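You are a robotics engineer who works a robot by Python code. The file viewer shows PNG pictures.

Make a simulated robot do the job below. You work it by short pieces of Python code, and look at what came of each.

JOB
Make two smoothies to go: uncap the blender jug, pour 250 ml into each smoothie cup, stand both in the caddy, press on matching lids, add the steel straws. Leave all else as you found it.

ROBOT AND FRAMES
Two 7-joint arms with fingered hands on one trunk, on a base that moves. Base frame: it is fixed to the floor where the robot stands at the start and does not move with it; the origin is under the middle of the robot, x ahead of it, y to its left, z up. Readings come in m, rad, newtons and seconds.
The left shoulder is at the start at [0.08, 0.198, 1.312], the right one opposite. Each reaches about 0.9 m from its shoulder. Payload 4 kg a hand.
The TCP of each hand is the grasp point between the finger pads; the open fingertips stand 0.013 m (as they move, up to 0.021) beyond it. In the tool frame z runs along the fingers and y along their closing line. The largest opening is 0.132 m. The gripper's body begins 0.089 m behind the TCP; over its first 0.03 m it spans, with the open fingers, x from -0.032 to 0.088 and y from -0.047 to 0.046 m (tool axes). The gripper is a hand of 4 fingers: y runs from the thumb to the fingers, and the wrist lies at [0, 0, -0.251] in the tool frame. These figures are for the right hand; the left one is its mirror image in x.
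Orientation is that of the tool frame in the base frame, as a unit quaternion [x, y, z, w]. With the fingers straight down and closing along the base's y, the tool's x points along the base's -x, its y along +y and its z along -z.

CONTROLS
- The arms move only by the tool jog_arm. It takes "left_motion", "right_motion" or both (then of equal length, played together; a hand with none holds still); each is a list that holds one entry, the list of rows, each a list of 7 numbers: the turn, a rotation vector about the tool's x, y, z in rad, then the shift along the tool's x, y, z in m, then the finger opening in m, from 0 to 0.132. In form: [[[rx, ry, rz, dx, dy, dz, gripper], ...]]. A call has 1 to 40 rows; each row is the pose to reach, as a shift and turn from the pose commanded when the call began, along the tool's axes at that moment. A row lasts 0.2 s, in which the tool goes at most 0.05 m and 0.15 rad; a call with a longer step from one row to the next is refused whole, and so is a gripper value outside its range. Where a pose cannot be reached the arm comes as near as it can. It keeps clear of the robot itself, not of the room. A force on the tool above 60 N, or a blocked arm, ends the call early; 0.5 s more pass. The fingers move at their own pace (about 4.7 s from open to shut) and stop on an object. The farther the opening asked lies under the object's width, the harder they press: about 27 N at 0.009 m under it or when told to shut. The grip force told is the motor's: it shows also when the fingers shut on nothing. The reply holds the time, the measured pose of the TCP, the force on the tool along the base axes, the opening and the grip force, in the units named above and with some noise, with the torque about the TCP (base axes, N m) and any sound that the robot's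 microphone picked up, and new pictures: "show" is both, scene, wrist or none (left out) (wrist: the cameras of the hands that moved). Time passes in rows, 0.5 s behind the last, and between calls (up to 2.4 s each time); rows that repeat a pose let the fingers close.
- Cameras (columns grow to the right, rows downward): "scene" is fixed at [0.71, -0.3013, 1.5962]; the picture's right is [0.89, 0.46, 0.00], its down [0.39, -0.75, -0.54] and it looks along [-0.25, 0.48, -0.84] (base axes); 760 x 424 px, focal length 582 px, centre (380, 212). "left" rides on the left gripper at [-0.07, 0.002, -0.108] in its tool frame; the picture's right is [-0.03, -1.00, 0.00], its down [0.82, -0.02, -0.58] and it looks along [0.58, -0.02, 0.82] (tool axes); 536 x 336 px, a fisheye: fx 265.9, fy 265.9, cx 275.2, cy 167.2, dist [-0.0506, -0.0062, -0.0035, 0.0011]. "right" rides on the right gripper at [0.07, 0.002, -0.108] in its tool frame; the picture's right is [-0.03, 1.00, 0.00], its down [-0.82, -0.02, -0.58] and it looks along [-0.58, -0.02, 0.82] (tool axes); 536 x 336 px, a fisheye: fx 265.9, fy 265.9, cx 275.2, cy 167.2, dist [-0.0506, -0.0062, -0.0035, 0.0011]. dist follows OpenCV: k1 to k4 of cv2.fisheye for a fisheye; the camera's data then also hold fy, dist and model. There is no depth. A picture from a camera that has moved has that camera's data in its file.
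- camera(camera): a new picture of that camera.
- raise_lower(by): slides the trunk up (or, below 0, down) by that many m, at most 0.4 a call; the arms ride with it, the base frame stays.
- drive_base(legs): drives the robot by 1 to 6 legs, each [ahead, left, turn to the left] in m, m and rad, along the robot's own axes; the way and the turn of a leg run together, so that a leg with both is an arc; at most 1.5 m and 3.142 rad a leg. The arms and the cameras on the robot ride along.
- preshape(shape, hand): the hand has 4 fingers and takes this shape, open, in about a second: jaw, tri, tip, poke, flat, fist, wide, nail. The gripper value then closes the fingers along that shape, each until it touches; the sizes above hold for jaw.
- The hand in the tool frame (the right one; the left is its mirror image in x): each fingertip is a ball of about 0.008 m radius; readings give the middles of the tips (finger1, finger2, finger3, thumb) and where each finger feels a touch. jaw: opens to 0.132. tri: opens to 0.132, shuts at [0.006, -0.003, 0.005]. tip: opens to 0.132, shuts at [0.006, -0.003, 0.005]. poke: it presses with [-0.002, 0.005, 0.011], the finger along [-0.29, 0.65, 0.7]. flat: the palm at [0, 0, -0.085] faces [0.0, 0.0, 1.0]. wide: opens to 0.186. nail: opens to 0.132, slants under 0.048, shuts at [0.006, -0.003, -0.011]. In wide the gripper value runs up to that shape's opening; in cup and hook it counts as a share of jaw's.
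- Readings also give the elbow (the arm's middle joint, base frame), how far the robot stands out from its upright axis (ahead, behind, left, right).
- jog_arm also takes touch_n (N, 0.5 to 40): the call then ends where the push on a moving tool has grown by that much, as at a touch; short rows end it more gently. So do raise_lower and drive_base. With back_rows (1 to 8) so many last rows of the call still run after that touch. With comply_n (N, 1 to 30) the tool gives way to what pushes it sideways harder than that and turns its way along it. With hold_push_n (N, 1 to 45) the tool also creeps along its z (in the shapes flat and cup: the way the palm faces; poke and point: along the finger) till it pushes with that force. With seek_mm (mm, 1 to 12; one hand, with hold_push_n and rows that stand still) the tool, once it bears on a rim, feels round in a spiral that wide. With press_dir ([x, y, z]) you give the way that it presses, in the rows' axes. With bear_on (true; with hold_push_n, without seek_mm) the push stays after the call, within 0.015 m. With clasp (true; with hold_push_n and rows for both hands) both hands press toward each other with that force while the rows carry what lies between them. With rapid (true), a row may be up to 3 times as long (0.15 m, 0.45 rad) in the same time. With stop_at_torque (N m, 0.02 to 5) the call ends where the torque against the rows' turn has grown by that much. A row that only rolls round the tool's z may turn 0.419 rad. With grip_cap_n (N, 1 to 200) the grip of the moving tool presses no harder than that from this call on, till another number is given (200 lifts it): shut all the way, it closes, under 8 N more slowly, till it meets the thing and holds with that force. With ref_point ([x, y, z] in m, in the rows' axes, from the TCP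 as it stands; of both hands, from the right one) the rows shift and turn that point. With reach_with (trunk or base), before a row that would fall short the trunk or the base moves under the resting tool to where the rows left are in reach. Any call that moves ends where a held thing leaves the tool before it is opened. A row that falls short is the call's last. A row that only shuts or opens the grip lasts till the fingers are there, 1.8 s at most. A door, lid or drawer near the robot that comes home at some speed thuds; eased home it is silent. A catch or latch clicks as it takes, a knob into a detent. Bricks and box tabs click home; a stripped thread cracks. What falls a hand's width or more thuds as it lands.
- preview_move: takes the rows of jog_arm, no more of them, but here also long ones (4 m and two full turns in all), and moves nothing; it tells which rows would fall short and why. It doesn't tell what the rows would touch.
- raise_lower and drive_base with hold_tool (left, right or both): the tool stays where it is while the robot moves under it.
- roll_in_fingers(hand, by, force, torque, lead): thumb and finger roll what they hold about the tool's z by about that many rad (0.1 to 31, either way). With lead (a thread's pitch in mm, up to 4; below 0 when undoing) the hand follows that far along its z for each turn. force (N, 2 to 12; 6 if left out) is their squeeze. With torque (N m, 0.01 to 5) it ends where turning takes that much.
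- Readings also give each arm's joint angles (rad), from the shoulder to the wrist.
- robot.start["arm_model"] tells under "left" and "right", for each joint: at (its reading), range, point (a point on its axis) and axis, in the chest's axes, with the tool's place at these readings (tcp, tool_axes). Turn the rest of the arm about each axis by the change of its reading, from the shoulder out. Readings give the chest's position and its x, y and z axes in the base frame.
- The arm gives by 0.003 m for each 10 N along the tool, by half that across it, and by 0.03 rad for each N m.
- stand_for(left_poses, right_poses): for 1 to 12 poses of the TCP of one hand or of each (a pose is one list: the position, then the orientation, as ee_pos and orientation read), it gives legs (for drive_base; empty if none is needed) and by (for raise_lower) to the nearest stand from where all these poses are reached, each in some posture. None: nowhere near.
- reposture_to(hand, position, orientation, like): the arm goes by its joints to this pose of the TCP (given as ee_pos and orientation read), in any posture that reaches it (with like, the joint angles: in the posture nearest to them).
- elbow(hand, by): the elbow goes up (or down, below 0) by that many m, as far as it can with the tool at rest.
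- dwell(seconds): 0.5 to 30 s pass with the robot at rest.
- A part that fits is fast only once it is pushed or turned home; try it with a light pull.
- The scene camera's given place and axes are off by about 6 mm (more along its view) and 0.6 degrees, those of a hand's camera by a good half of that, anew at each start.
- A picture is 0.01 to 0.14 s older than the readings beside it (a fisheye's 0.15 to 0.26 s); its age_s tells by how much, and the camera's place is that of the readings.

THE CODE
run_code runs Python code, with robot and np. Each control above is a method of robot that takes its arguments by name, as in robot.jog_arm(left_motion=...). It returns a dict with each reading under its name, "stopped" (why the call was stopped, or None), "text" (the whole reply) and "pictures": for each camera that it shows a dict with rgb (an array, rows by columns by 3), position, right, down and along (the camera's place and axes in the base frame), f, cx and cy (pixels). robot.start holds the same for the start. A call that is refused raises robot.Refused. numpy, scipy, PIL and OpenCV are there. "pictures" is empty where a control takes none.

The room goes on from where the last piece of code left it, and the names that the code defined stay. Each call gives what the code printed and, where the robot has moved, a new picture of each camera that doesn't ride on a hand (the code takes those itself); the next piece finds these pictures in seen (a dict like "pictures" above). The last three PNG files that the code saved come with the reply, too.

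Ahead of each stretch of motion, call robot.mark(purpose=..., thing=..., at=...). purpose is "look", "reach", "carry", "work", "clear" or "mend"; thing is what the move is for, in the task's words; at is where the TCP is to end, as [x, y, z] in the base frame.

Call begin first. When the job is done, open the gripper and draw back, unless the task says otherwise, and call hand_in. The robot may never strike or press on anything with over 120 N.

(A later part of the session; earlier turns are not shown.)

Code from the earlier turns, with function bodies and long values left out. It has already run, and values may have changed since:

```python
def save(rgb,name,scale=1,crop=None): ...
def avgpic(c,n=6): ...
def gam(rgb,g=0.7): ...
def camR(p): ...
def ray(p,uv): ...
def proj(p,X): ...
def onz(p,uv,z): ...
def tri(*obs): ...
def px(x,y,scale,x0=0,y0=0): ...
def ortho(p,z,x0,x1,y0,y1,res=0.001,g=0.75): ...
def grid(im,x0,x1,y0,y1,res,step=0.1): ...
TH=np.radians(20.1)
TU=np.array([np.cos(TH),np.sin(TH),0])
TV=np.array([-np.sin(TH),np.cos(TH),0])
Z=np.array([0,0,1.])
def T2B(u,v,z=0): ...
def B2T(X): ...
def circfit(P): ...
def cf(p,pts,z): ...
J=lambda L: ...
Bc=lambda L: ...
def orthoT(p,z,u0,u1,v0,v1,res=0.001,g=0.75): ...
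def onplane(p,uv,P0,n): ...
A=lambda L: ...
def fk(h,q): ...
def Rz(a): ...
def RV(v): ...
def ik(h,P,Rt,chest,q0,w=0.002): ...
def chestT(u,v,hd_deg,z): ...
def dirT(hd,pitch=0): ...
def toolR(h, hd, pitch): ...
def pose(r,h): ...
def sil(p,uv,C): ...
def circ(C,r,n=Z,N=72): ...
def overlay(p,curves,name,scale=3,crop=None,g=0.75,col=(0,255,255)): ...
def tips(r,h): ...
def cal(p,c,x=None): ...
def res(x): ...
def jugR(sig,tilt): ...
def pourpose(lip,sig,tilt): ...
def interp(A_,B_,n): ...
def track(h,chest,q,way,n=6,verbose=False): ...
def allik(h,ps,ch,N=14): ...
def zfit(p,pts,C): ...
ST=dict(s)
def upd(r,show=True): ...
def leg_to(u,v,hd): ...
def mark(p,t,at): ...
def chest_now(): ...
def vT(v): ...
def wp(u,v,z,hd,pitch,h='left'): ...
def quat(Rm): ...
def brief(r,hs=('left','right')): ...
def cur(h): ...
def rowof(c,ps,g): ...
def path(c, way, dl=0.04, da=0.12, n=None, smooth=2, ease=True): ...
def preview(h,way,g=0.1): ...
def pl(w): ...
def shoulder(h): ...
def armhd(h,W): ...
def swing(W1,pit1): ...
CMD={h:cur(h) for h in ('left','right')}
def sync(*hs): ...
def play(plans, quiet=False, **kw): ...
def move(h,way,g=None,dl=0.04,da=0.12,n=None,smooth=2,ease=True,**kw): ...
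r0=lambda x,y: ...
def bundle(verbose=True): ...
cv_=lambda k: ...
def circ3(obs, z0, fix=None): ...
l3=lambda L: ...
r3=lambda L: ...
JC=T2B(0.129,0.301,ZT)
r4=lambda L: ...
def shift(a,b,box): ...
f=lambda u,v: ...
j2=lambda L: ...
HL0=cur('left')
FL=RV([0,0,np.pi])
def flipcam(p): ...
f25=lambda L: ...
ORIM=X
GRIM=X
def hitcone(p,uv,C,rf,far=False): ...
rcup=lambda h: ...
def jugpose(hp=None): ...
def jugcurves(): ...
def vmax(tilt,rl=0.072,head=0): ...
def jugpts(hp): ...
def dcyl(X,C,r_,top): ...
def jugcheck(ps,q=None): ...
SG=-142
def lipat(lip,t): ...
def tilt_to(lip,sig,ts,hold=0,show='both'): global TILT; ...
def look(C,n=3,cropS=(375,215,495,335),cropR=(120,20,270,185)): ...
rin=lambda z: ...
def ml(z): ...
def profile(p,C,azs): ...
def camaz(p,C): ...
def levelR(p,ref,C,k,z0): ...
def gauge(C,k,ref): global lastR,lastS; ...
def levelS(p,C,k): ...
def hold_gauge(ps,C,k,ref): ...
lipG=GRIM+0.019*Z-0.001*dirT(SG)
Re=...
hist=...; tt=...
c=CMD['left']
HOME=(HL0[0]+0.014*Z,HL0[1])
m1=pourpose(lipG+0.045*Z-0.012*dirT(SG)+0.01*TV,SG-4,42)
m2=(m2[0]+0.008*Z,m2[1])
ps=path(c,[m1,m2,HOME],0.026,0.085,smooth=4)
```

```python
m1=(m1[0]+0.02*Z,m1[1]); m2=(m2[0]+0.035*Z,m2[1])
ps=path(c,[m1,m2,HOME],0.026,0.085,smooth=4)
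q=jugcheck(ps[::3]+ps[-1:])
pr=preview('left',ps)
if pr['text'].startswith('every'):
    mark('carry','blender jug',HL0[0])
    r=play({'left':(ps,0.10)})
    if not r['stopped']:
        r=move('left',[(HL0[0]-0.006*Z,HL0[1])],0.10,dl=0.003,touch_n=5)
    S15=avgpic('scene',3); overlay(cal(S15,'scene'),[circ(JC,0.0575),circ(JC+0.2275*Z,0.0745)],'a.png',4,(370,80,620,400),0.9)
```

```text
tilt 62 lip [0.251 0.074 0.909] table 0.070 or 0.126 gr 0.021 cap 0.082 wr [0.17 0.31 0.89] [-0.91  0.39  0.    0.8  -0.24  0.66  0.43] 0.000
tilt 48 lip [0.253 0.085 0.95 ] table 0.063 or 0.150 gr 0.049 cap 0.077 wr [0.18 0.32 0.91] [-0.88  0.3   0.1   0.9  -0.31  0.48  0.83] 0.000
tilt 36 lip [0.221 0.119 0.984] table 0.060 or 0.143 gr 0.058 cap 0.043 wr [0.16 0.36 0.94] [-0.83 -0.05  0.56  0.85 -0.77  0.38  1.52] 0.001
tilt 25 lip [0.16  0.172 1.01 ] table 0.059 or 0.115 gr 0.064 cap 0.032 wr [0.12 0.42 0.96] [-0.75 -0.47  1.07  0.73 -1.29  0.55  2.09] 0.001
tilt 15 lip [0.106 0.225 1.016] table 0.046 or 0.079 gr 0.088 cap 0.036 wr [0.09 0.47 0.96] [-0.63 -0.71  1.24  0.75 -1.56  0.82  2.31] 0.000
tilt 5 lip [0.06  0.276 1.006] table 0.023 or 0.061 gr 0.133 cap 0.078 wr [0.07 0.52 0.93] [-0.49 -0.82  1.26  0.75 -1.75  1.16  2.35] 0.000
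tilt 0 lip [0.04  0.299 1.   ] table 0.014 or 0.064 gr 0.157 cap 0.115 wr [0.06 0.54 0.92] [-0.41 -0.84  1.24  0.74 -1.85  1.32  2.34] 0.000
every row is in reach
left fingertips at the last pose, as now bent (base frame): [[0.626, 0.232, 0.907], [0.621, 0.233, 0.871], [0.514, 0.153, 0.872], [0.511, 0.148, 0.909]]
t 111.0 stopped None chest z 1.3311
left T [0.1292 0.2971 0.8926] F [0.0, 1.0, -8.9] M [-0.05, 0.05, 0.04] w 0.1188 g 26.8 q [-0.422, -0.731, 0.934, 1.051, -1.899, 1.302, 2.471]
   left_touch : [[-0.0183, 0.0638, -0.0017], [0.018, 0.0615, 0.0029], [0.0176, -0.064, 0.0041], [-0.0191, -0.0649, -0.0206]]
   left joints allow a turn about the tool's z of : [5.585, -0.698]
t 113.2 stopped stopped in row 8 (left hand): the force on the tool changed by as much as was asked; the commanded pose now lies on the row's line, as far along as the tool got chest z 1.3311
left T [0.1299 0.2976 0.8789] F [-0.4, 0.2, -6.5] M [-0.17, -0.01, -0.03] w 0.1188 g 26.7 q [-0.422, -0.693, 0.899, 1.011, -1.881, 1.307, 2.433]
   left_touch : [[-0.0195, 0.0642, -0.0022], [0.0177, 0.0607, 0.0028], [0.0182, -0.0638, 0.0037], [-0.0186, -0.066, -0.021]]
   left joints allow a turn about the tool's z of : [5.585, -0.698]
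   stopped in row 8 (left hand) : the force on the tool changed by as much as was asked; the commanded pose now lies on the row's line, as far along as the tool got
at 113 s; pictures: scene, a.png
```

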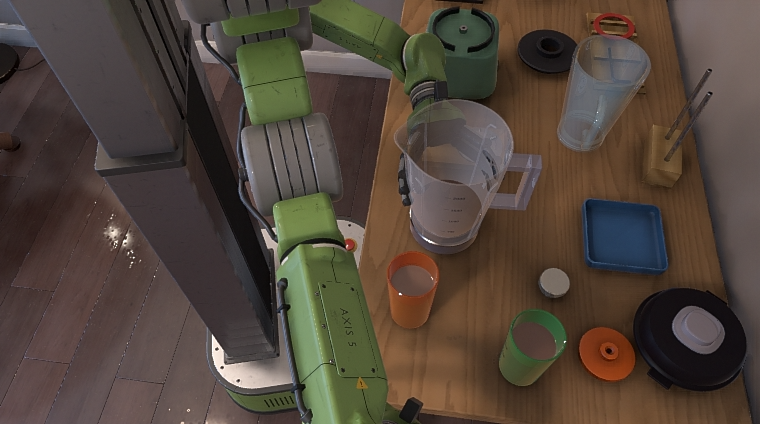

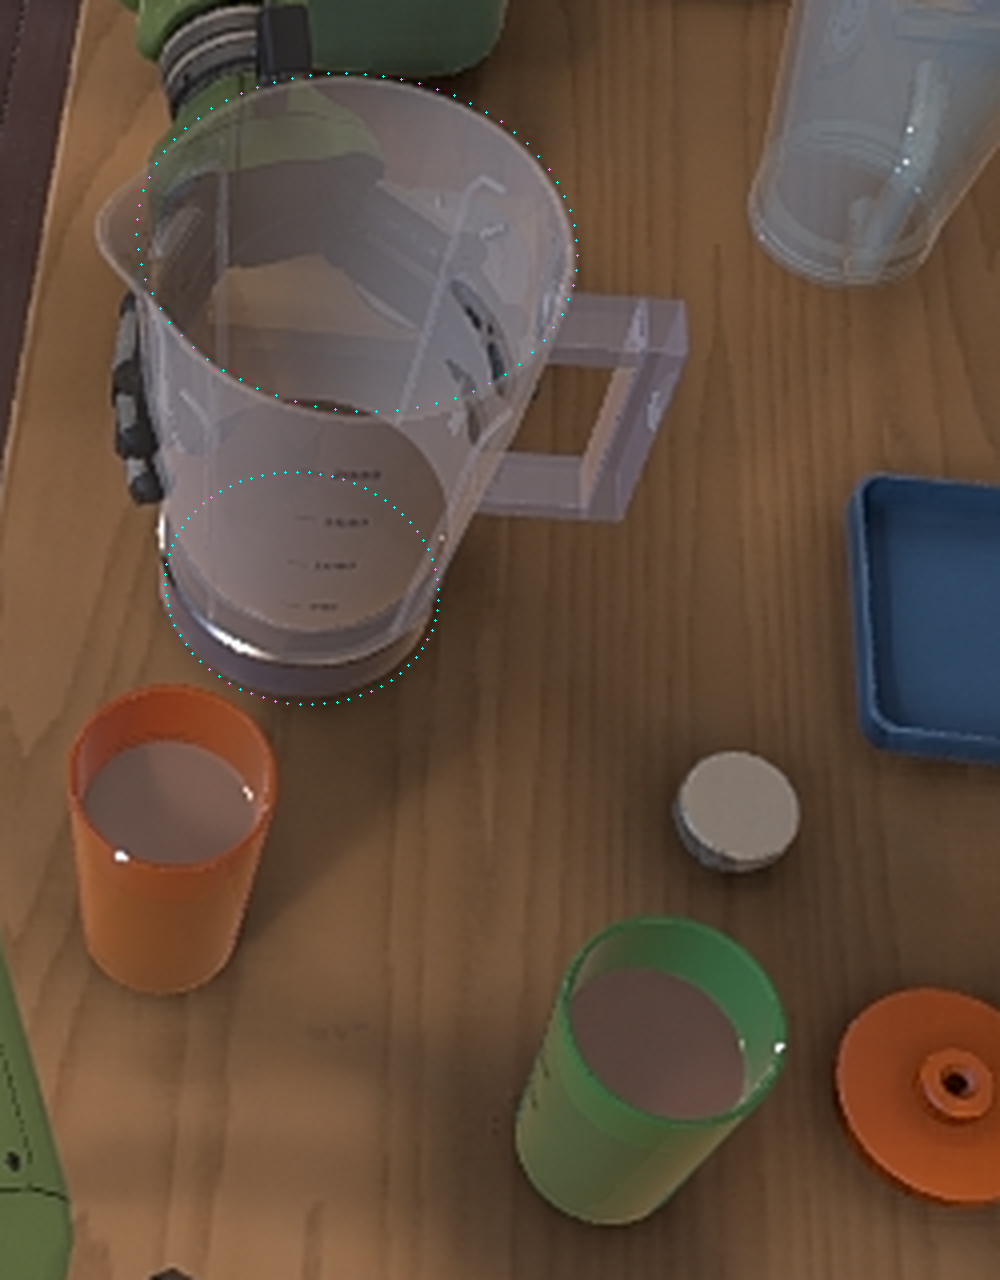

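```python
c=CMD['left']; zt=c[1][:,2]*[1,1,0]
c1=(c[0]-0.0012*Z,c[1])
hdO=armhd('left',ORIM); print(hdO,B2T(shoulder('left')),B2T(shoulder('right')))
sh=shoulder('left')
def inplane(d,z,pit,hd=hdO):
    Rm=toolR('left',hd,pit); W=np.r_[sh[:2],z]+d*dirT(hd); return (W+0.251*Rm[:,2],Rm)
dO=np.linalg.norm((ORIM-sh)[:2]); print(dO)
wayA=[(c1[0]-0.04*zt+0.05*Z,c[1]),(c1[0]-0.045*zt+0.16*Z,toolR('left',-70,-4)),inplane(0.33,1.05,-10,hdO+8),inplane(0.36,1.07,-5),inplane(0.40,1.12,20),inplane(0.46,1.17,55),inplane(dO,1.185,90)]
print([B2T(w[0]).round(3) for w in wayA])
e,q=track('left',chest_now(),np.array(ST['left_joint angles']),wayA+[inplane(dO,1.11,90)],5,True)
preview('left',wayA+[inplane(dO,1.11,90)]);
```

```text
-58.53094539472435 [-0.1785  0.5702  1.3316] [-0.0739  0.1893  1.3309]
0.5037733230929609
[array([0.118, 0.336, 0.928]), array([0.117, 0.34 , 1.038]), array([0.188, 0.125, 1.094]), array([0.14 , 0.05 , 1.092]), array([0.153, 0.028, 1.034]), array([0.137, 0.055, 0.964]), array([0.085, 0.141, 0.934])]
left [-0.25 -0.86  1.01  1.18 -2.05  1.51  2.49] err 0.000 elbow [-0.243  0.57   1.061] wrist [0.045 0.574 0.955]
left [-0.24 -1.03  1.12  1.39 -1.9   1.49  2.6 ] err 0.000 elbow [-0.27   0.568  1.081] wrist [0.031 0.576 1.02 ]
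left [-1.15 -0.42  0.77  1.4  -1.21 -0.    2.78] err 0.000 elbow [-0.164  0.553  1.033] wrist [0.031 0.316 1.05 ]
left [-1.29 -0.51  1.21  0.96 -1.2  -0.    2.78] err 0.000 elbow [-0.151  0.526  1.079] wrist [0.009 0.264 1.07 ]
left [-1.29 -0.46  1.66  0.39  0.1  -0.42  1.68] err 0.009 elbow [-0.129  0.49   1.153] wrist [0.03  0.229 1.12 ]
left [-1.29 -0.1   1.59  0.15  0.33 -1.2   1.9 ] err 0.000 elbow [-0.099  0.44   1.187] wrist [0.062 0.178 1.17 ]
left [-1.29  0.18  1.41  0.03  0.66 -1.99  2.23] err 0.000 elbow [-0.075  0.402  1.205] wrist [0.085 0.141 1.185]
left [-1.29  0.19  1.21  0.09  0.56 -1.79  2.13] err 0.000 elbow [-0.073  0.397  1.172] wrist [0.085 0.141 1.11 ]
left hand would fall short: row 6 (row 6: the arm would meet the other arm; short by 0.003 m and 0.017 rad; another posture of the arm reaches the last pose; with reach_with the robot looks for a place from which the rows are in reach)
left fingertips at the last pose, as now bent (base frame): [[0.636, 0.076, 0.855], [0.606, 0.096, 0.854], [0.523, -0.009, 0.855], [0.549, -0.036, 0.856]]
at 113 s; pictures: scene
```

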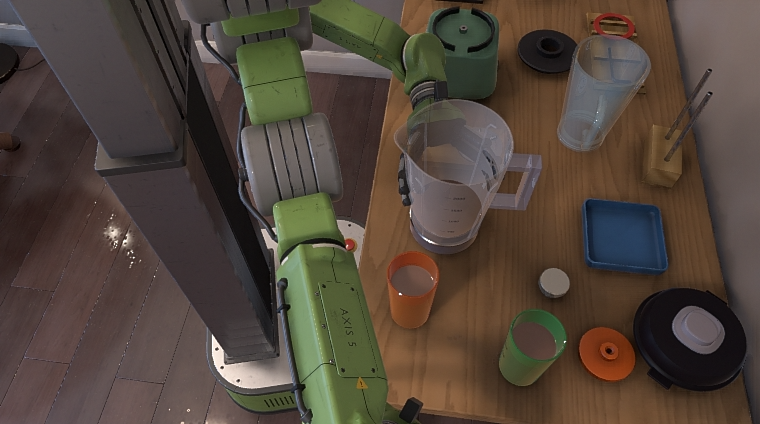

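```python
psL=[c1]*9+path(c1,[(c1[0]-0.045*zt+0.045*Z,c1[1]),(c1[0]-0.05*zt+0.17*Z,toolR('left',-68,0))],0.025,0.1)
gL=[0.10]+[0.186]*(len(psL)-1)
RgC=toolR('right',215,90); PGc=np.r_[GRIM[:2],0.867]
psR=path(CMD['right'],[(T2B(0.16,-0.01,0.93),toolR('right',52,78)@FL),(PGc+0.06*Z,RgC),(PGc+0.045*Z,RgC)],n=len(psL),smooth=3)
def preview2(pl_):
    r=robot.preview_move(**{h+'_motion':[[rowof(CMD[h],p,0.1) for p in ps]] for h,ps in pl_.items()}); print(r['text'].split('\n')[0] if r['text'].startswith('every') else r['text']); return r['text'].startswith('every')
if preview2({'left':psL,'right':psR}):
    mark('clear','blender jug',psL[-1][0])
    r=play({'left':(psL,gL),'right':(psR,0.088)})
    R16=avgpic('right',4); overlay(cal(R16,'right'),[circ(GRIM,0.0353),circ(ORIM,0.0353)],'a.png',2.5)
```

```text
every row is in reach
t 116.5 stopped stopped in row 15 (right hand): the arm was blocked (upper arm on the robot's body); the commanded pose is now the measured one chest z 1.3288
left T [0.115  0.3417 0.958 ] F [0.4, 0.0, -0.7] M [-0.02, 0.0, -0.01] w 0.1849 g 0.0 q [-0.239, -0.963, 1.1, 1.25, -2.044, 1.503, 2.536]
right T [0.2172 0.0424 0.9277] F [0.1, -1.2, -0.3] M [0.01, 0.01, 0.01] w 0.0846 g 0.1 q [0.791, -0.733, 1.445, 1.237, 2.222, 2.496, -0.625]
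   left joints allow a turn about the tool's z of : [5.76, -0.524]
   right joints allow a turn about the tool's z of : [3.84, 0.0]
   the right upper arm leant on something, up to 22 N : 
   stops so far : 1
   stopped in row 15 (right hand) : the arm was blocked (upper arm on the robot's body); the commanded pose is now the measured one
at 117 s; pictures: scene, a.png
```

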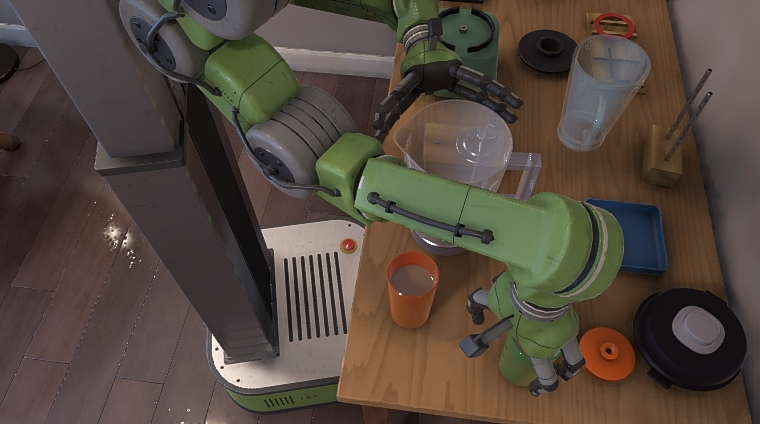

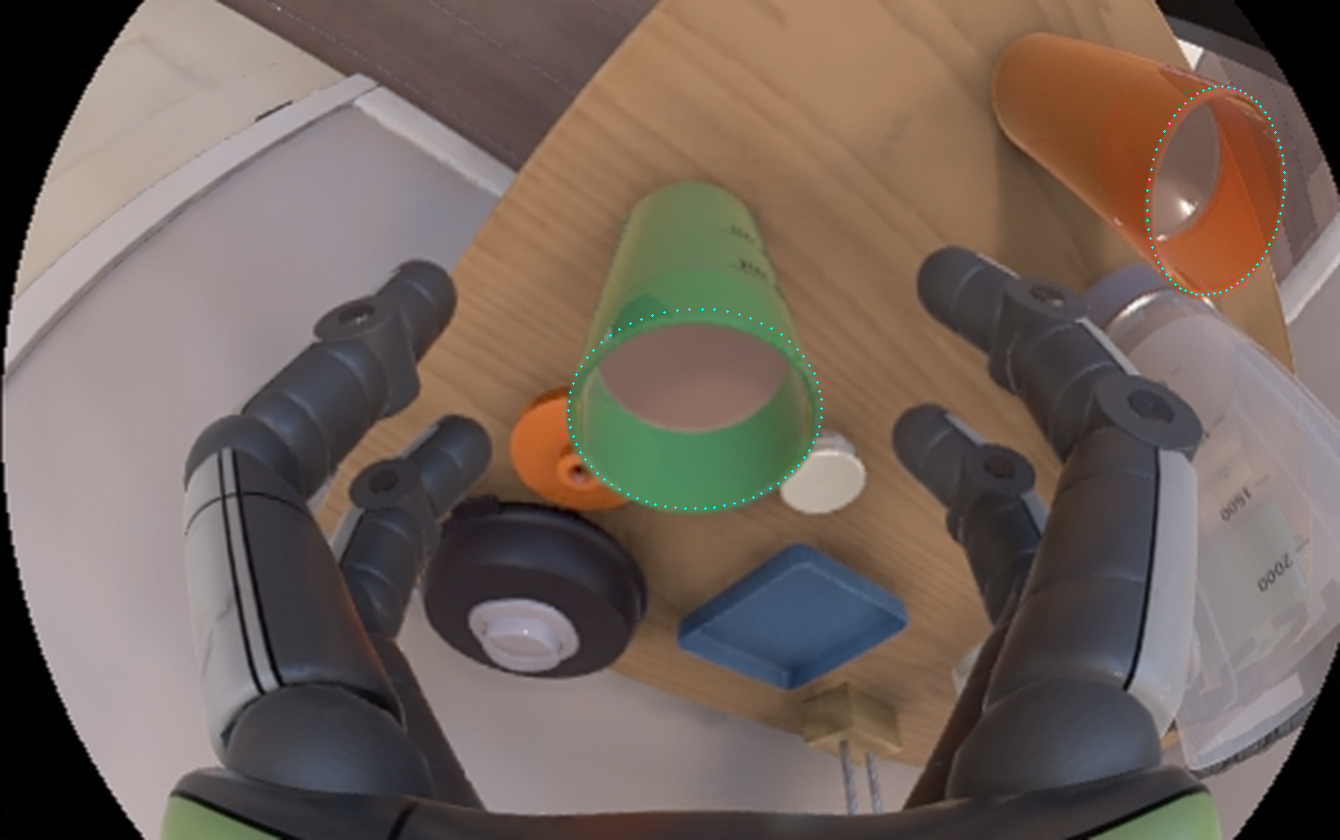

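```python
def j3(h,q): p=fk(h,q)[2][2]; return np.array([p[0],abs(p[1])])
print('contact at',j3('right',ST['right_joint angles']))
cR=CMD['right']; out=dirT(armhd('right',cR[0]-0.251*cR[1][:,2]))
psL=path(CMD['left'],[(c1[0]-0.05*zt+0.195*Z+0.02*TU,toolR('left',-66,-2))],0.025,0.1)
psR=path(cR,[(cR[0]+0.025*out-0.003*Z,interp(cR,(cR[0],RgC),2)[0][1]),(PGc+0.045*Z,RgC)],n=len(psL))
q=np.array(ST['right_joint angles'])
for p in psR: q,e,_=ik('right',*p,chest_now(),q,0.01); print(q.round(2),j3('right',q))
if preview2({'left':psL,'right':psR}):
    mark('reach','green smoothie cup',PGc)
    r=play({'left':(psL,0.15),'right':(psR,0.088)})
    print(j3('right',r['right_joint angles']),j3('left',r['left_joint angles']))
```

```text
contact at [-0.0003  0.1186]
[ 0.78 -0.69  1.43  1.21  2.21  2.5  -0.6 ] [0.0022 0.1229]
[ 0.76 -0.64  1.41  1.17  2.2   2.49 -0.56] [0.0052 0.1293]
[ 0.72 -0.63  1.39  1.17  2.19  2.49 -0.5 ] [0.0042 0.1335]
[ 0.68 -0.6   1.37  1.16  2.17  2.49 -0.45] [0.0051 0.1385]
[ 0.64 -0.6   1.35  1.17  2.17  2.49 -0.39] [0.003  0.1423]
[ 0.62 -0.59  1.34  1.17  2.16  2.49 -0.37] [0.0023 0.1439]
every row is in reach
t 118.9 stopped None chest z 1.3248
left T [0.1354 0.345  1.0718] F [0.4, -0.2, -0.2] M [0.02, -0.03, -0.01] w 0.1492 g 0.0 q [-0.262, -1.096, 1.208, 1.499, -1.93, 1.368, 2.782]
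right T [0.2523 0.0706 0.9122] F [0.5, 0.8, 0.9] M [0.02, -0.02, 0.0] w 0.0846 g 0.0 q [0.625, -0.602, 1.372, 1.154, 2.168, 2.491, -0.37]
   left joints allow a turn about the tool's z of : [5.934, -0.175]
   right joints allow a turn about the tool's z of : [3.665, -1.396]
   stops so far : 1
[0.0016 0.1428] [-0.0657  0.2353]
at 119 s; pictures: scene
```

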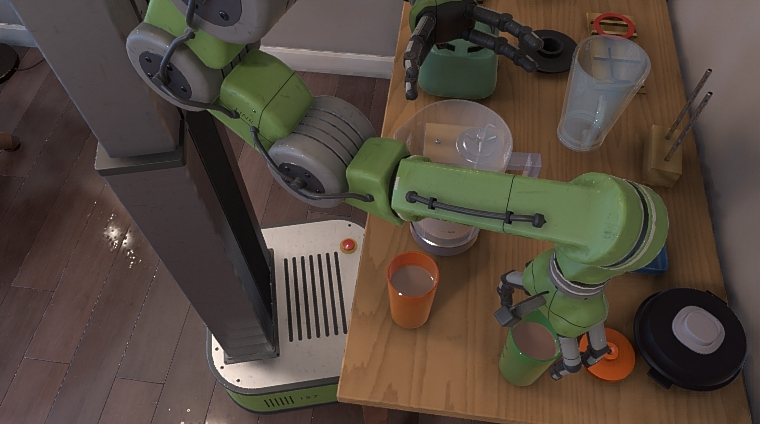

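```python
err=(cur('right')[0]-CMD['right'][0])*[1,1,0]; g_=(PGc-0.5*err,RgC)
ps=path(CMD['right'],[g_],0.016)
r=play({'right':(ps+[g_]*3,[0.084]*len(ps)+[0.035]*3)},grip_cap_n=16)
print(r['right_fingertips'],j3('right',r['right_joint angles']))
R17=avgpic('right',3); overlay(cal(R17,'right'),[circ(GRIM,0.0353)],'a.png',2.5)
```

```text
t 121.8 stopped None chest z 1.3248
right T [0.2518 0.0715 0.8661] F [-0.1, 0.6, 0.2] M [-0.02, -0.02, 0.0] w 0.0546 g 15.8 q [0.625, -0.55, 1.197, 1.197, 2.278, 2.339, -0.262]
   left_mean force : [0.02, 0.42, 0.0]
   right_mean force : [-0.47, 0.56, -0.08]
   right_touch : [[0.0159, 0.0311, 0.0044], [-0.016, 0.0294, 0.0045], [-0.0156, -0.0306, 0.0052], [0.0159, -0.0303, 0.0046]]
   right joints allow a turn about the tool's z of : [3.665, -2.443]
   stops so far : 1
[[0.0176, 0.0358, 0.0051], [-0.0182, 0.034, 0.0047], [-0.0184, -0.035, 0.0052], [0.0187, -0.0347, 0.0056]] [0.0076 0.1471]
at 122 s; pictures: scene, a.png
```

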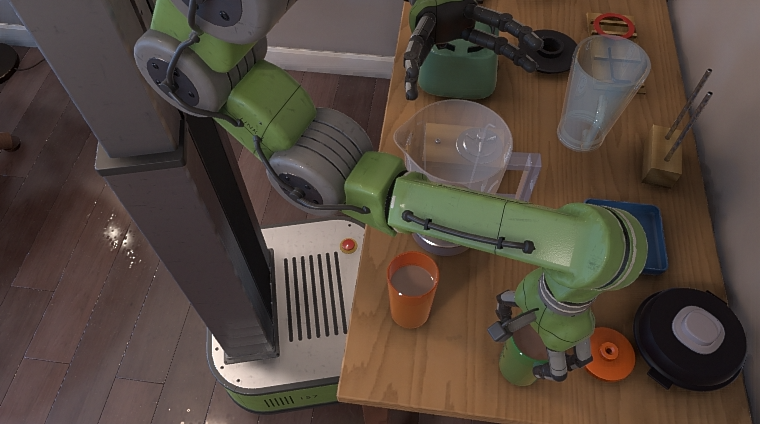

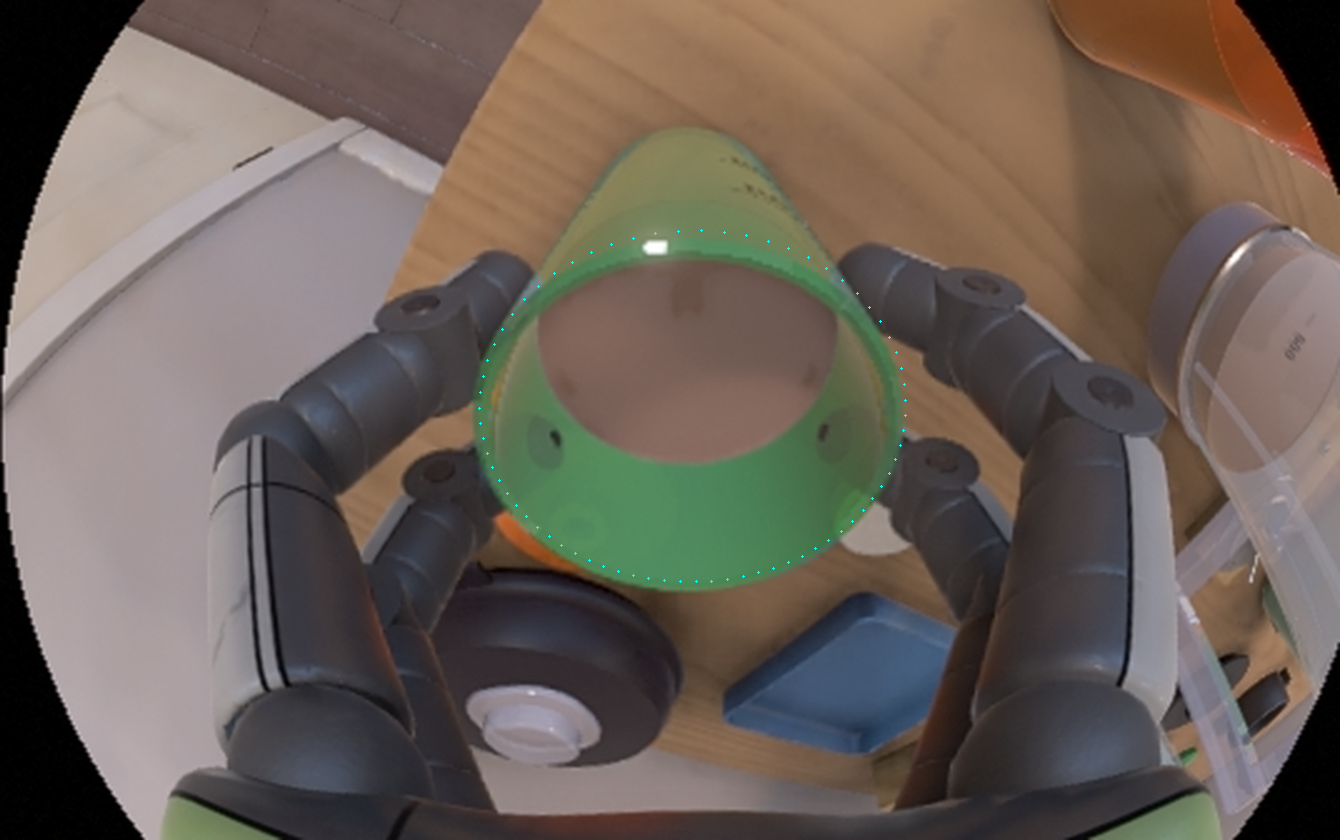

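```python
st17=dict(ST); c=CMD['right']; out=dirT(armhd('right',c[0]))
mark('carry','green smoothie cup',T2B(0.121,0.941,0.873))
r=move('right',[(c[0]+0.02*Z,c[1]),(c[0]+0.06*Z+0.04*out-0.01*TV,c[1])],dl=0.014)
print(j3('right',r['right_joint angles']))
if not r['stopped']:
    r=brief(robot.drive_base(legs=[leg_to(-0.245,0.35,-10)])); sync()
    print(B2T(r['robot x, y, heading'][:2]),np.degrees(r['robot x, y, heading'][2]-TH))
    hdO=armhd('left',ORIM); sh=shoulder('left'); dO=np.linalg.norm((ORIM-sh)[:2]); c=cur('left')
    print(hdO,dO,B2T(sh),B2T(shoulder('right')),'wrist',B2T(c[0]-0.251*c[1][:,2]),vT(c[1][:,2]))
```

```text
t 123.7 stopped None chest z 1.3249
right T [0.2875 0.0487 0.9256] F [0.2, -0.3, -2.3] M [0.01, -0.01, -0.01] w 0.0546 g 16.3 q [0.649, -0.408, 1.354, 0.993, 2.142, 2.524, -0.421]
   right_touch : [[0.0161, 0.0305, 0.005], [-0.0158, 0.0296, 0.0047], [-0.0167, -0.0315, 0.0053], [0.0161, -0.0308, 0.0052]]
   right joints allow a turn about the tool's z of : [3.665, -2.618]
   stops so far : 1
[0.0257 0.1582]
t 126.0 stopped None chest z 1.3257
left T [0.0514 0.1901 1.0716] F [-0.5, 0.2, 0.6] M [-0.04, 0.04, 0.01] w 0.1492 g 0.1 q [-0.258, -1.096, 1.208, 1.499, -1.932, 1.372, 2.782]
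right T [ 0.0603 -0.1433  0.926 ] F [0.1, -0.5, -3.3] M [0.0, -0.02, 0.05] w 0.0541 g 16.3 q [0.651, -0.408, 1.354, 0.993, 2.143, 2.524, -0.421]
   right_touch : [[0.0156, 0.0318, 0.0054], [-0.016, 0.0294, 0.0047], [-0.0157, -0.0315, 0.0053], [0.0161, -0.0312, 0.0045]]
   stops so far : 1
[-0.245   0.3539  0.    ] -10.187830144236761
-60.319061477582565 0.4468709548738396 [-0.1367  0.5288  1.3262] [-0.205   0.1397  1.3255] wrist [0.0569 0.4409 1.0613] [-0.022 -0.999  0.041]
at 126 s; pictures: scene
```

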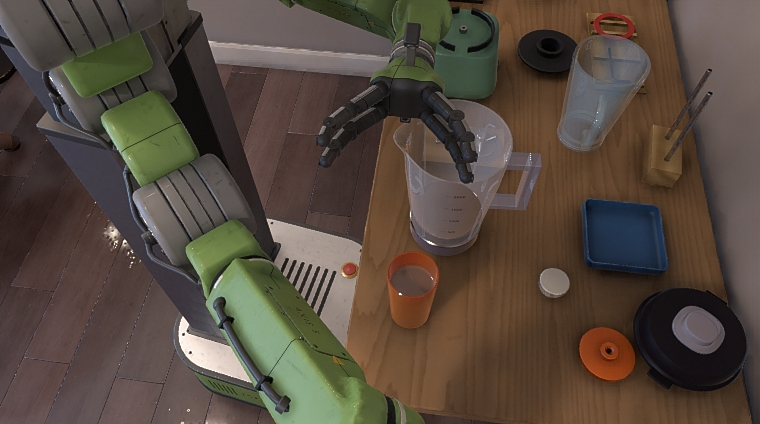

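```python
def inplane(d,z,pit,dh=0,dy=0):
    Rm=toolR('left',hdO+dh+dy,pit); W=np.r_[sh[:2],z]+d*dirT(hdO+dh); return (W+0.251*Rm[:,2],Rm)
wayA=[inplane(0.25,1.06,-10,20,-25),inplane(0.28,1.06,-10,10),inplane(0.31,1.08,8,7),inplane(0.35,1.125,32,4),inplane(0.40,1.17,62,1),inplane(dO,1.175,90)]
print([B2T(w[0]).round(3) for w in wayA])
ps=path(CMD['left'],wayA,0.04,0.12,smooth=1.5); print(len(ps))
e,q=track('left',chest_now(),np.array(ST['left_joint angles']),ps[::2]+[inplane(dO,1.118,90)],2,True)
preview2({'left':ps+[inplane(dO,1.118,90)]})
```

```text
[array([0.157, 0.142, 1.104]), array([0.2  , 0.123, 1.104]), array([0.197, 0.081, 1.045]), array([0.175, 0.06 , 0.992]), array([0.127, 0.083, 0.948]), array([0.085, 0.141, 0.924])]
22
left [-0.28 -1.08  1.21  1.49 -1.88  1.27  2.8 ] err 0.000 elbow [-0.219  0.57   1.085] wrist [0.056 0.435 1.061]
left [-0.42 -1.02  1.2   1.45 -1.66  0.83  2.86] err 0.000 elbow [-0.201  0.573  1.079] wrist [0.053 0.401 1.06 ]
left [-0.58 -0.87  1.12  1.43 -1.43  0.38  2.86] err 0.000 elbow [-0.175  0.565  1.064] wrist [0.05  0.356 1.06 ]
left [-0.71 -0.78  1.13  1.34 -1.36  0.02  2.93] err 0.000 elbow [-0.153  0.549  1.062] wrist [0.042 0.312 1.063]
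left [-0.76 -0.95  1.66  0.83 -0.24 -0.08  1.85] err 0.007 elbow [-0.137  0.529  1.124] wrist [0.044 0.285 1.077]
left [-0.78 -0.87  1.66  0.83  0.11 -0.44  1.69] err 0.000 elbow [-0.127  0.515  1.125] wrist [0.05  0.265 1.103]
left [-0.81 -0.74  1.66  0.77  0.21 -0.8   1.78] err 0.000 elbow [-0.114  0.495  1.129] wrist [0.056 0.239 1.128]
left [-0.84 -0.64  1.66  0.73  0.31 -1.16  1.89] err 0.000 elbow [-0.104  0.477  1.134] wrist [0.059 0.218 1.153]
left [-0.86 -0.5   1.66  0.61  0.43 -1.48  2.  ] err 0.000 elbow [-0.091  0.453  1.145] wrist [0.066 0.19  1.169]
left [-0.87 -0.37  1.66  0.47  0.55 -1.78  2.12] err 0.000 elbow [-0.081  0.433  1.158] wrist [0.074 0.168 1.179]
left [-0.88 -0.22  1.65  0.27  0.68 -2.03  2.25] err 0.000 elbow [-0.07   0.412  1.174] wrist [0.083 0.145 1.178]
left [-0.88 -0.18  1.49  0.26  0.62 -1.92  2.19] err 0.000 elbow [-0.066  0.406  1.153] wrist [0.085 0.141 1.118]
every row is in reach
at 126 s; pictures: scene
```

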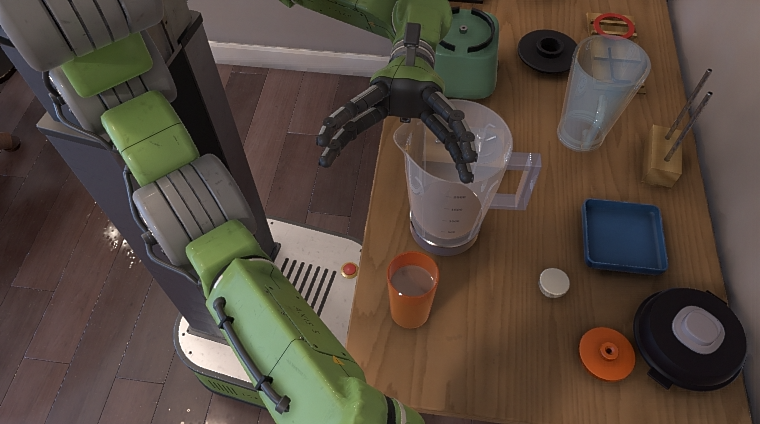

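```python
def rl(p,a): return (p[0],p[1]@RV([0,0,a]))
wayA=[rl(inplane(0.25,1.055,-18,18,-22),0.2),rl(inplane(0.28,1.055,-17,9,1),0.35),rl(inplane(0.315,1.08,8,7,1),0.45),rl(inplane(0.355,1.125,32,4),0.5),rl(inplane(0.405,1.17,62,1),0.5),rl(inplane(dO,1.17,90),0.5)]
ps=path(CMD['left'],wayA,0.04,0.13,smooth=1.5); print(len(ps))
e,q=track('left',chest_now(),np.array(ST['left_joint angles']),ps[::3]+ps[-1:],3,True)
if preview2({'left':ps+[rl(inplane(dO,1.118,90),0.5)]}) and max(e)<0.02:
    POc=np.r_[ORIM[:2],0.867]; mark('reach','orange smoothie cup',POc)
    r=play({'left':(ps,0.084)})
    L18=avgpic('left',4); st18=dict(ST); overlay(cal(L18,'left'),[circ(ORIM,0.0353)],'a.png',2.5)
```

```text
23
left [-0.28 -1.09  1.2   1.5  -1.87  1.28  2.77] err 0.000 elbow [-0.221  0.57   1.085] wrist [0.055 0.436 1.062]
left [-0.48 -0.95  1.1   1.51 -1.46  0.69  2.61] err 0.000 elbow [-0.197  0.576  1.067] wrist [0.047 0.388 1.058]
left [-0.68 -0.54  0.63  1.73 -1.05  0.12  2.27] err 0.001 elbow [-0.16   0.556  1.018] wrist [0.04  0.327 1.056]
left [-0.74 -0.9   1.49  1.   -1.17 -0.01  2.33] err 0.000 elbow [-0.142  0.536  1.102] wrist [0.044 0.293 1.071]
left [-0.79 -0.83  1.66  0.8   0.11 -0.49  1.23] err 0.004 elbow [-0.123  0.509  1.126] wrist [0.054 0.258 1.106]
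left [-0.83 -0.65  1.66  0.72  0.28 -1.06  1.36] err 0.000 elbow [-0.104  0.478  1.134] wrist [0.061 0.22  1.147]
left [-0.86 -0.42  1.66  0.52  0.47 -1.57  1.54] err 0.000 elbow [-0.085  0.442  1.152] wrist [0.071 0.178 1.173]
left [-0.88 -0.22  1.65  0.26  0.66 -2.    1.73] err 0.000 elbow [-0.07   0.412  1.174] wrist [0.083 0.145 1.173]
left [-0.88 -0.19  1.64  0.22  0.69 -2.05  1.76] err 0.000 elbow [-0.067  0.407  1.177] wrist [0.085 0.141 1.17 ]
every row is in reach
t 131.4 stopped None chest z 1.322
left T [0.0855 0.1398 0.9208] F [0.7, -0.3, 0.1] M [-0.01, 0.01, -0.02] w 0.0832 g 0.1 q [-0.888, -0.192, 1.672, 0.195, 0.686, -2.056, 1.773]
   right_touch : [[0.0157, 0.0311, 0.0051], [-0.0157, 0.0296, 0.005], [-0.0161, -0.0313, 0.005], [0.0155, -0.0315, 0.0054]]
   left joints allow a turn about the tool's z of : [5.236, -1.222]
   stops so far : 1
at 131 s; pictures: scene, a.png
```

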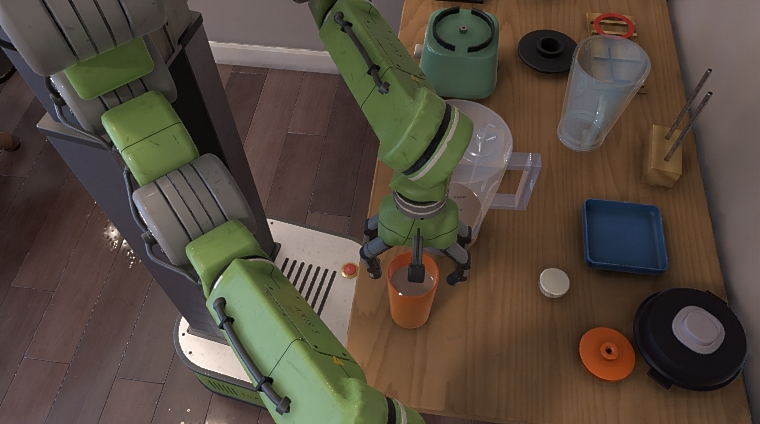

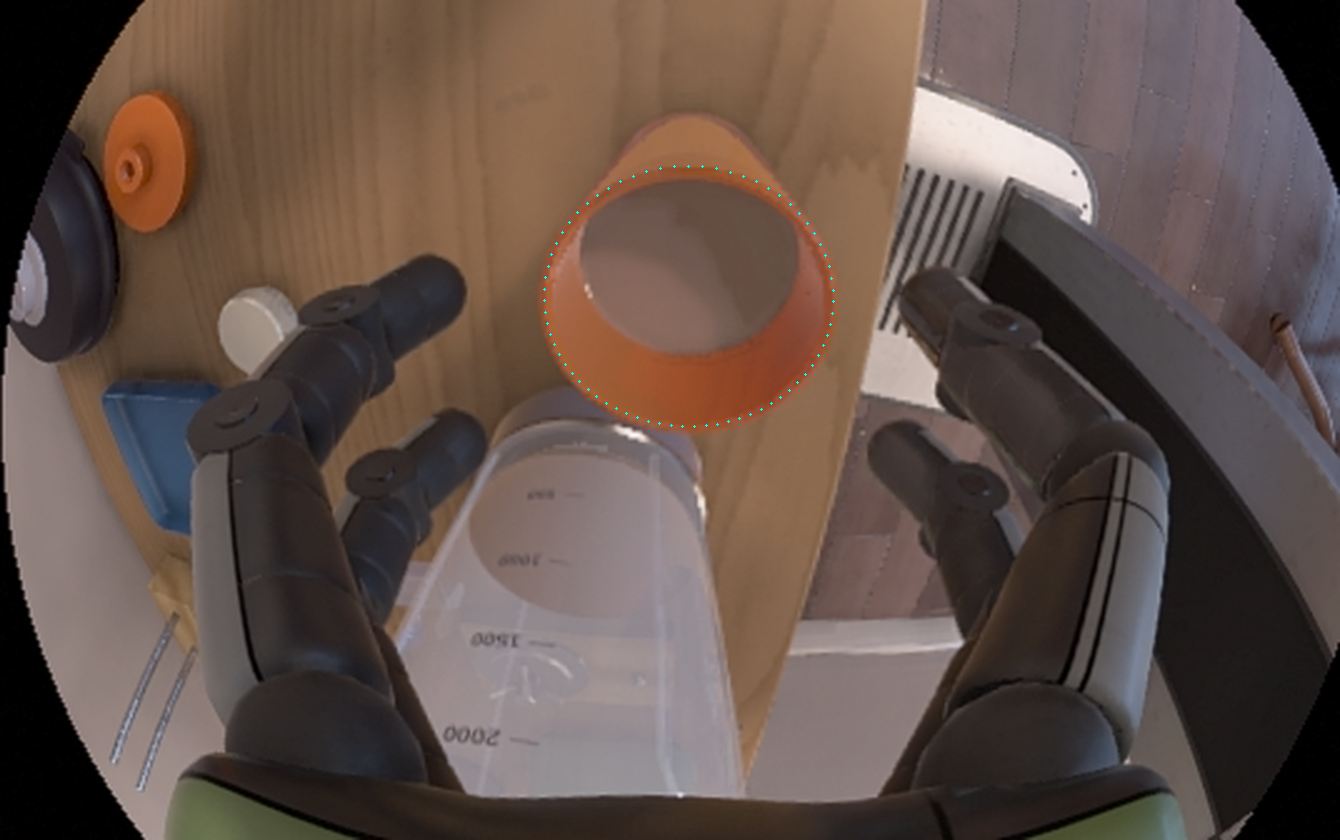

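```python
c=CMD['left']; g_=(POc+0.0016*TV,c[1])
ps=path(c,[g_],0.016)
r=play({'left':(ps+[g_]*3,[0.083]*len(ps)+[0.035]*3)},grip_cap_n=16)
L19=avgpic('left',3); st19=dict(ST); overlay(cal(L19,'left'),[circ(ORIM,0.0353)],'a.png',2.5)
if not r['stopped'] and 0.05<r['left_width']<0.06:
    mark('carry','orange smoothie cup',T2B(0.122,1.051,0.873))
    r=move('left',[(g_[0]+0.06*Z,g_[1])],dl=0.016)
print(r['stands out'])
L1c=cv_('L1')
print('lamp',[B2T(onz(L1c,px(*q,2),0.02)) for q in [(338,485),(338,463),(369,495)]],'coat stand',[B2T(onz(L1c,px(*q,2),0.0)) for q in [(437,462),(578,492)]],'wall',[B2T(onz(L1c,px(*q,2),0.0)) for q in [(345,30),(308,300)]])
L2c=cv_('L2'); L0c=cv_('L0'); l2=lambda L:[px(x,y,3) for x,y in L]; l0=lambda L:[px(x,y,5) for x,y in L]
hF=[(L2c,l2([(760,561),(705,582),(684,635),(703,685),(758,708),(812,685),(832,635),(813,583)])),(L0c,l0([(168,480),(141,505),(136,565),(160,630),(200,656),(226,625),(226,560),(200,502)]))]
hN=[(L2c,l2([(910,749),(855,771),(831,825),(851,877),(908,899),(965,876),(987,822),(967,772)])),(L0c,l0([(312,320),(272,350),(255,420),(275,495),(333,533),(375,503),(387,430),(362,352)]))]
for n,o in [('far',hF),('near',hN)]:
    X,r_,e=circ3(o,0.797); print(n,B2T(X),r_,e)
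HF=circ3(hF,0.797)[0]; HN=circ3(hN,0.797)[0]
```

```text
t 135.4 stopped None chest z 1.3182
left T [0.0855 0.1424 0.87  ] F [-0.1, 0.7, -1.2] M [0.02, -0.03, 0.03] w 0.0554 g 15.9 q [-0.885, -0.206, 1.552, 0.241, 0.62, -1.927, 1.702]
   left_mean force : [-0.17, -0.16, -0.24]
   left_touch : [[-0.0173, 0.0318, 0.0051], [0.016, 0.0285, 0.0038], [0.0157, -0.0299, 0.0054], [-0.018, -0.0322, 0.0053]]
   right_mean force : [0.0, 0.05, -3.29]
   right_touch : [[0.0157, 0.0303, 0.005], [-0.0162, 0.0301, 0.0054], [-0.0158, -0.031, 0.0051], [0.016, -0.0312, 0.0046]]
   left joints allow a turn about the tool's z of : [5.061, -1.222]
   stops so far : 1
t 136.9 stopped None chest z 1.3145
left T [0.0843 0.143  0.9289] F [0.4, 0.2, -4.4] M [-0.03, 0.01, 0.0] w 0.0554 g 16.0 q [-0.885, -0.211, 1.672, 0.267, 0.735, -2.14, 1.819]
   left_touch : [[-0.0166, 0.0315, 0.005], [0.0163, 0.0276, 0.004], [0.0163, -0.0301, 0.0053], [-0.0175, -0.0317, 0.0047]]
   right_touch : [[0.0163, 0.0313, 0.0043], [-0.0164, 0.03, 0.0051], [-0.0162, -0.031, 0.0044], [0.0157, -0.0311, 0.0045]]
   left joints allow a turn about the tool's z of : [5.236, -1.047]
   stops so far : 1
[0.443, 0.275, 0.3, 0.508]
lamp [array([-1.6514,  1.2906,  0.02  ]), array([-1.5109,  1.2895,  0.02  ]), array([-1.6617,  1.1638,  0.02  ])] coat stand [array([-1.386 ,  0.9337,  0.    ]), array([-1.3932,  0.4172,  0.    ])] wall [array([-0.0826,  1.4049,  0.    ]), array([-0.84  ,  1.4092,  0.    ])]
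far [0.1223 1.0495 0.796 ] 0.0327489508635277 0.0009622173824633358
near [0.1207 0.9442 0.7968] 0.03247293396734043 0.0008845052972843199
at 137 s; pictures: scene, a.png
```

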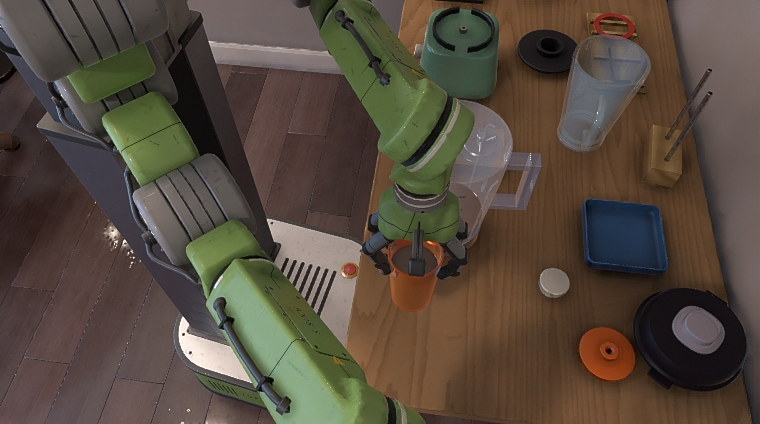

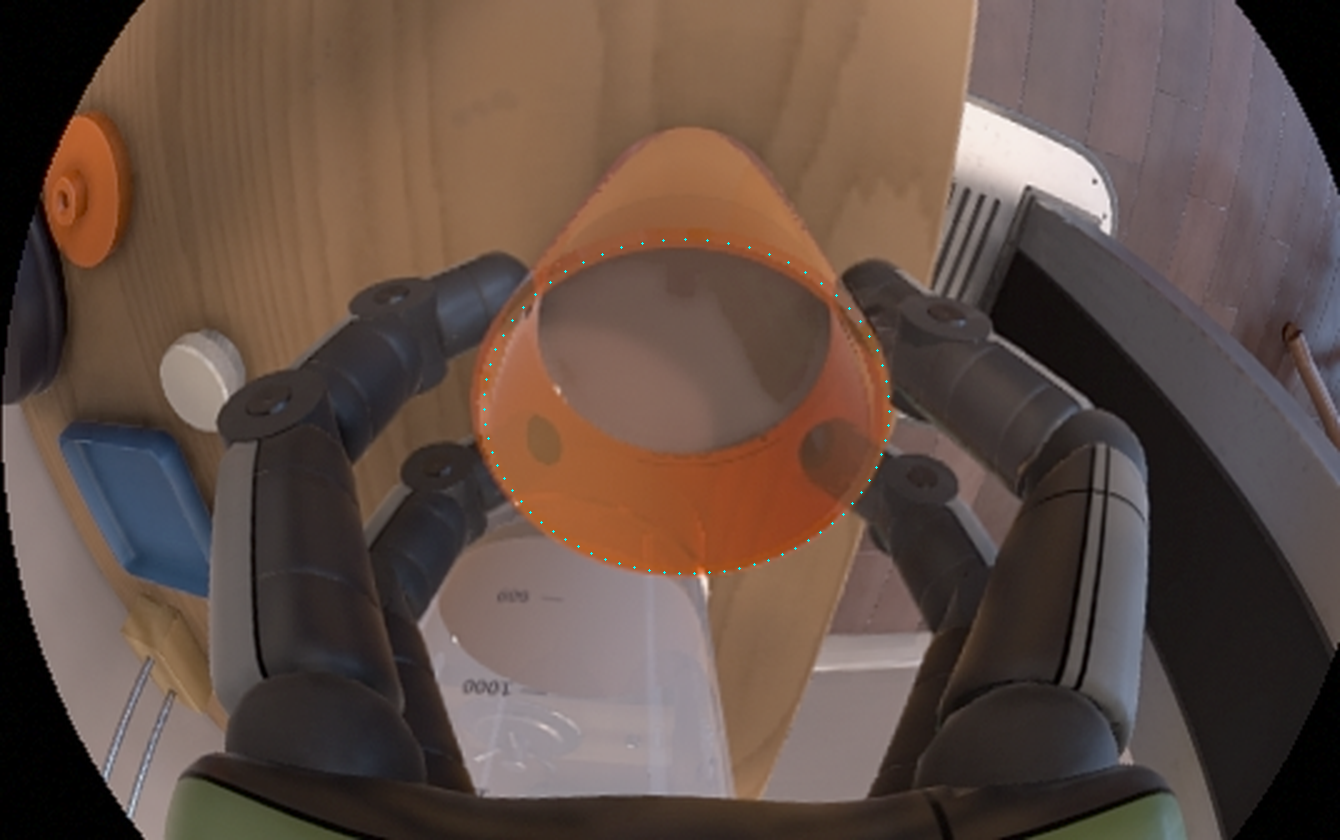

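```python
def legs_to(stands):
    x,y,h=ST['robot x, y, heading']; P_=np.array([x,y,0]); out=[]
    for u,v,hd in stands:
        d=T2B(u,v)-P_; th=TH+np.radians(hd)-h; w=Rz(-h-th/2)@d/np.sinc(th/2/np.pi)
        out.append([float(w[0]),float(w[1]),float(th)]); P_=T2B(u,v); h+=th
    return out
def drive(stands,**kw):
    r=brief(robot.drive_base(legs=legs_to(stands),**kw)); sync()
    print('stand',B2T(r['robot x, y, heading'][:2]),np.degrees(r['robot x, y, heading'][2]-TH),'shoulders',B2T(shoulder('left')),B2T(shoulder('right'))); return r
r=drive([(-0.405,0.365,-10),(-0.40,1.0,-6)])
L20=avgpic('left',4); R20=avgpic('right',4)
cvs=[circ(HF,0.0326),circ(HN,0.0326)]
overlay(cal(L20,'left'),cvs,'a.png',2.5); overlay(cal(R20,'right'),cvs,'b.png',2.5)
```

```text
t 142.0 stopped None chest z 1.3147
left T [-0.0603  0.8002  0.9291] F [-0.2, 0.3, -3.3] M [0.0, 0.01, -0.02] w 0.0553 g 15.9 q [-0.883, -0.206, 1.67, 0.264, 0.738, -2.143, 1.819]
right T [-0.0599  0.5126  0.9259] F [-0.5, -1.4, -4.5] M [-0.02, 0.03, -0.01] w 0.0542 g 16.2 q [0.651, -0.438, 1.44, 0.935, 2.149, 2.515, -0.415]
   left_touch : [[-0.0166, 0.0316, 0.0051], [0.0158, 0.0277, 0.005], [0.016, -0.0303, 0.0051], [-0.017, -0.0315, 0.0044]]
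   right_touch : [[0.0154, 0.0314, 0.0053], [-0.0155, 0.0298, 0.0047], [-0.0162, -0.0312, 0.0052], [0.016, -0.0307, 0.0046]]
   stops so far : 1
stand [-0.4078  0.9787  0.    ] -5.145801547085516 shoulders [-0.309   1.166   1.3152] [-0.3455  0.7727  1.3144]
at 142 s; pictures: scene, a.png, b.png
```

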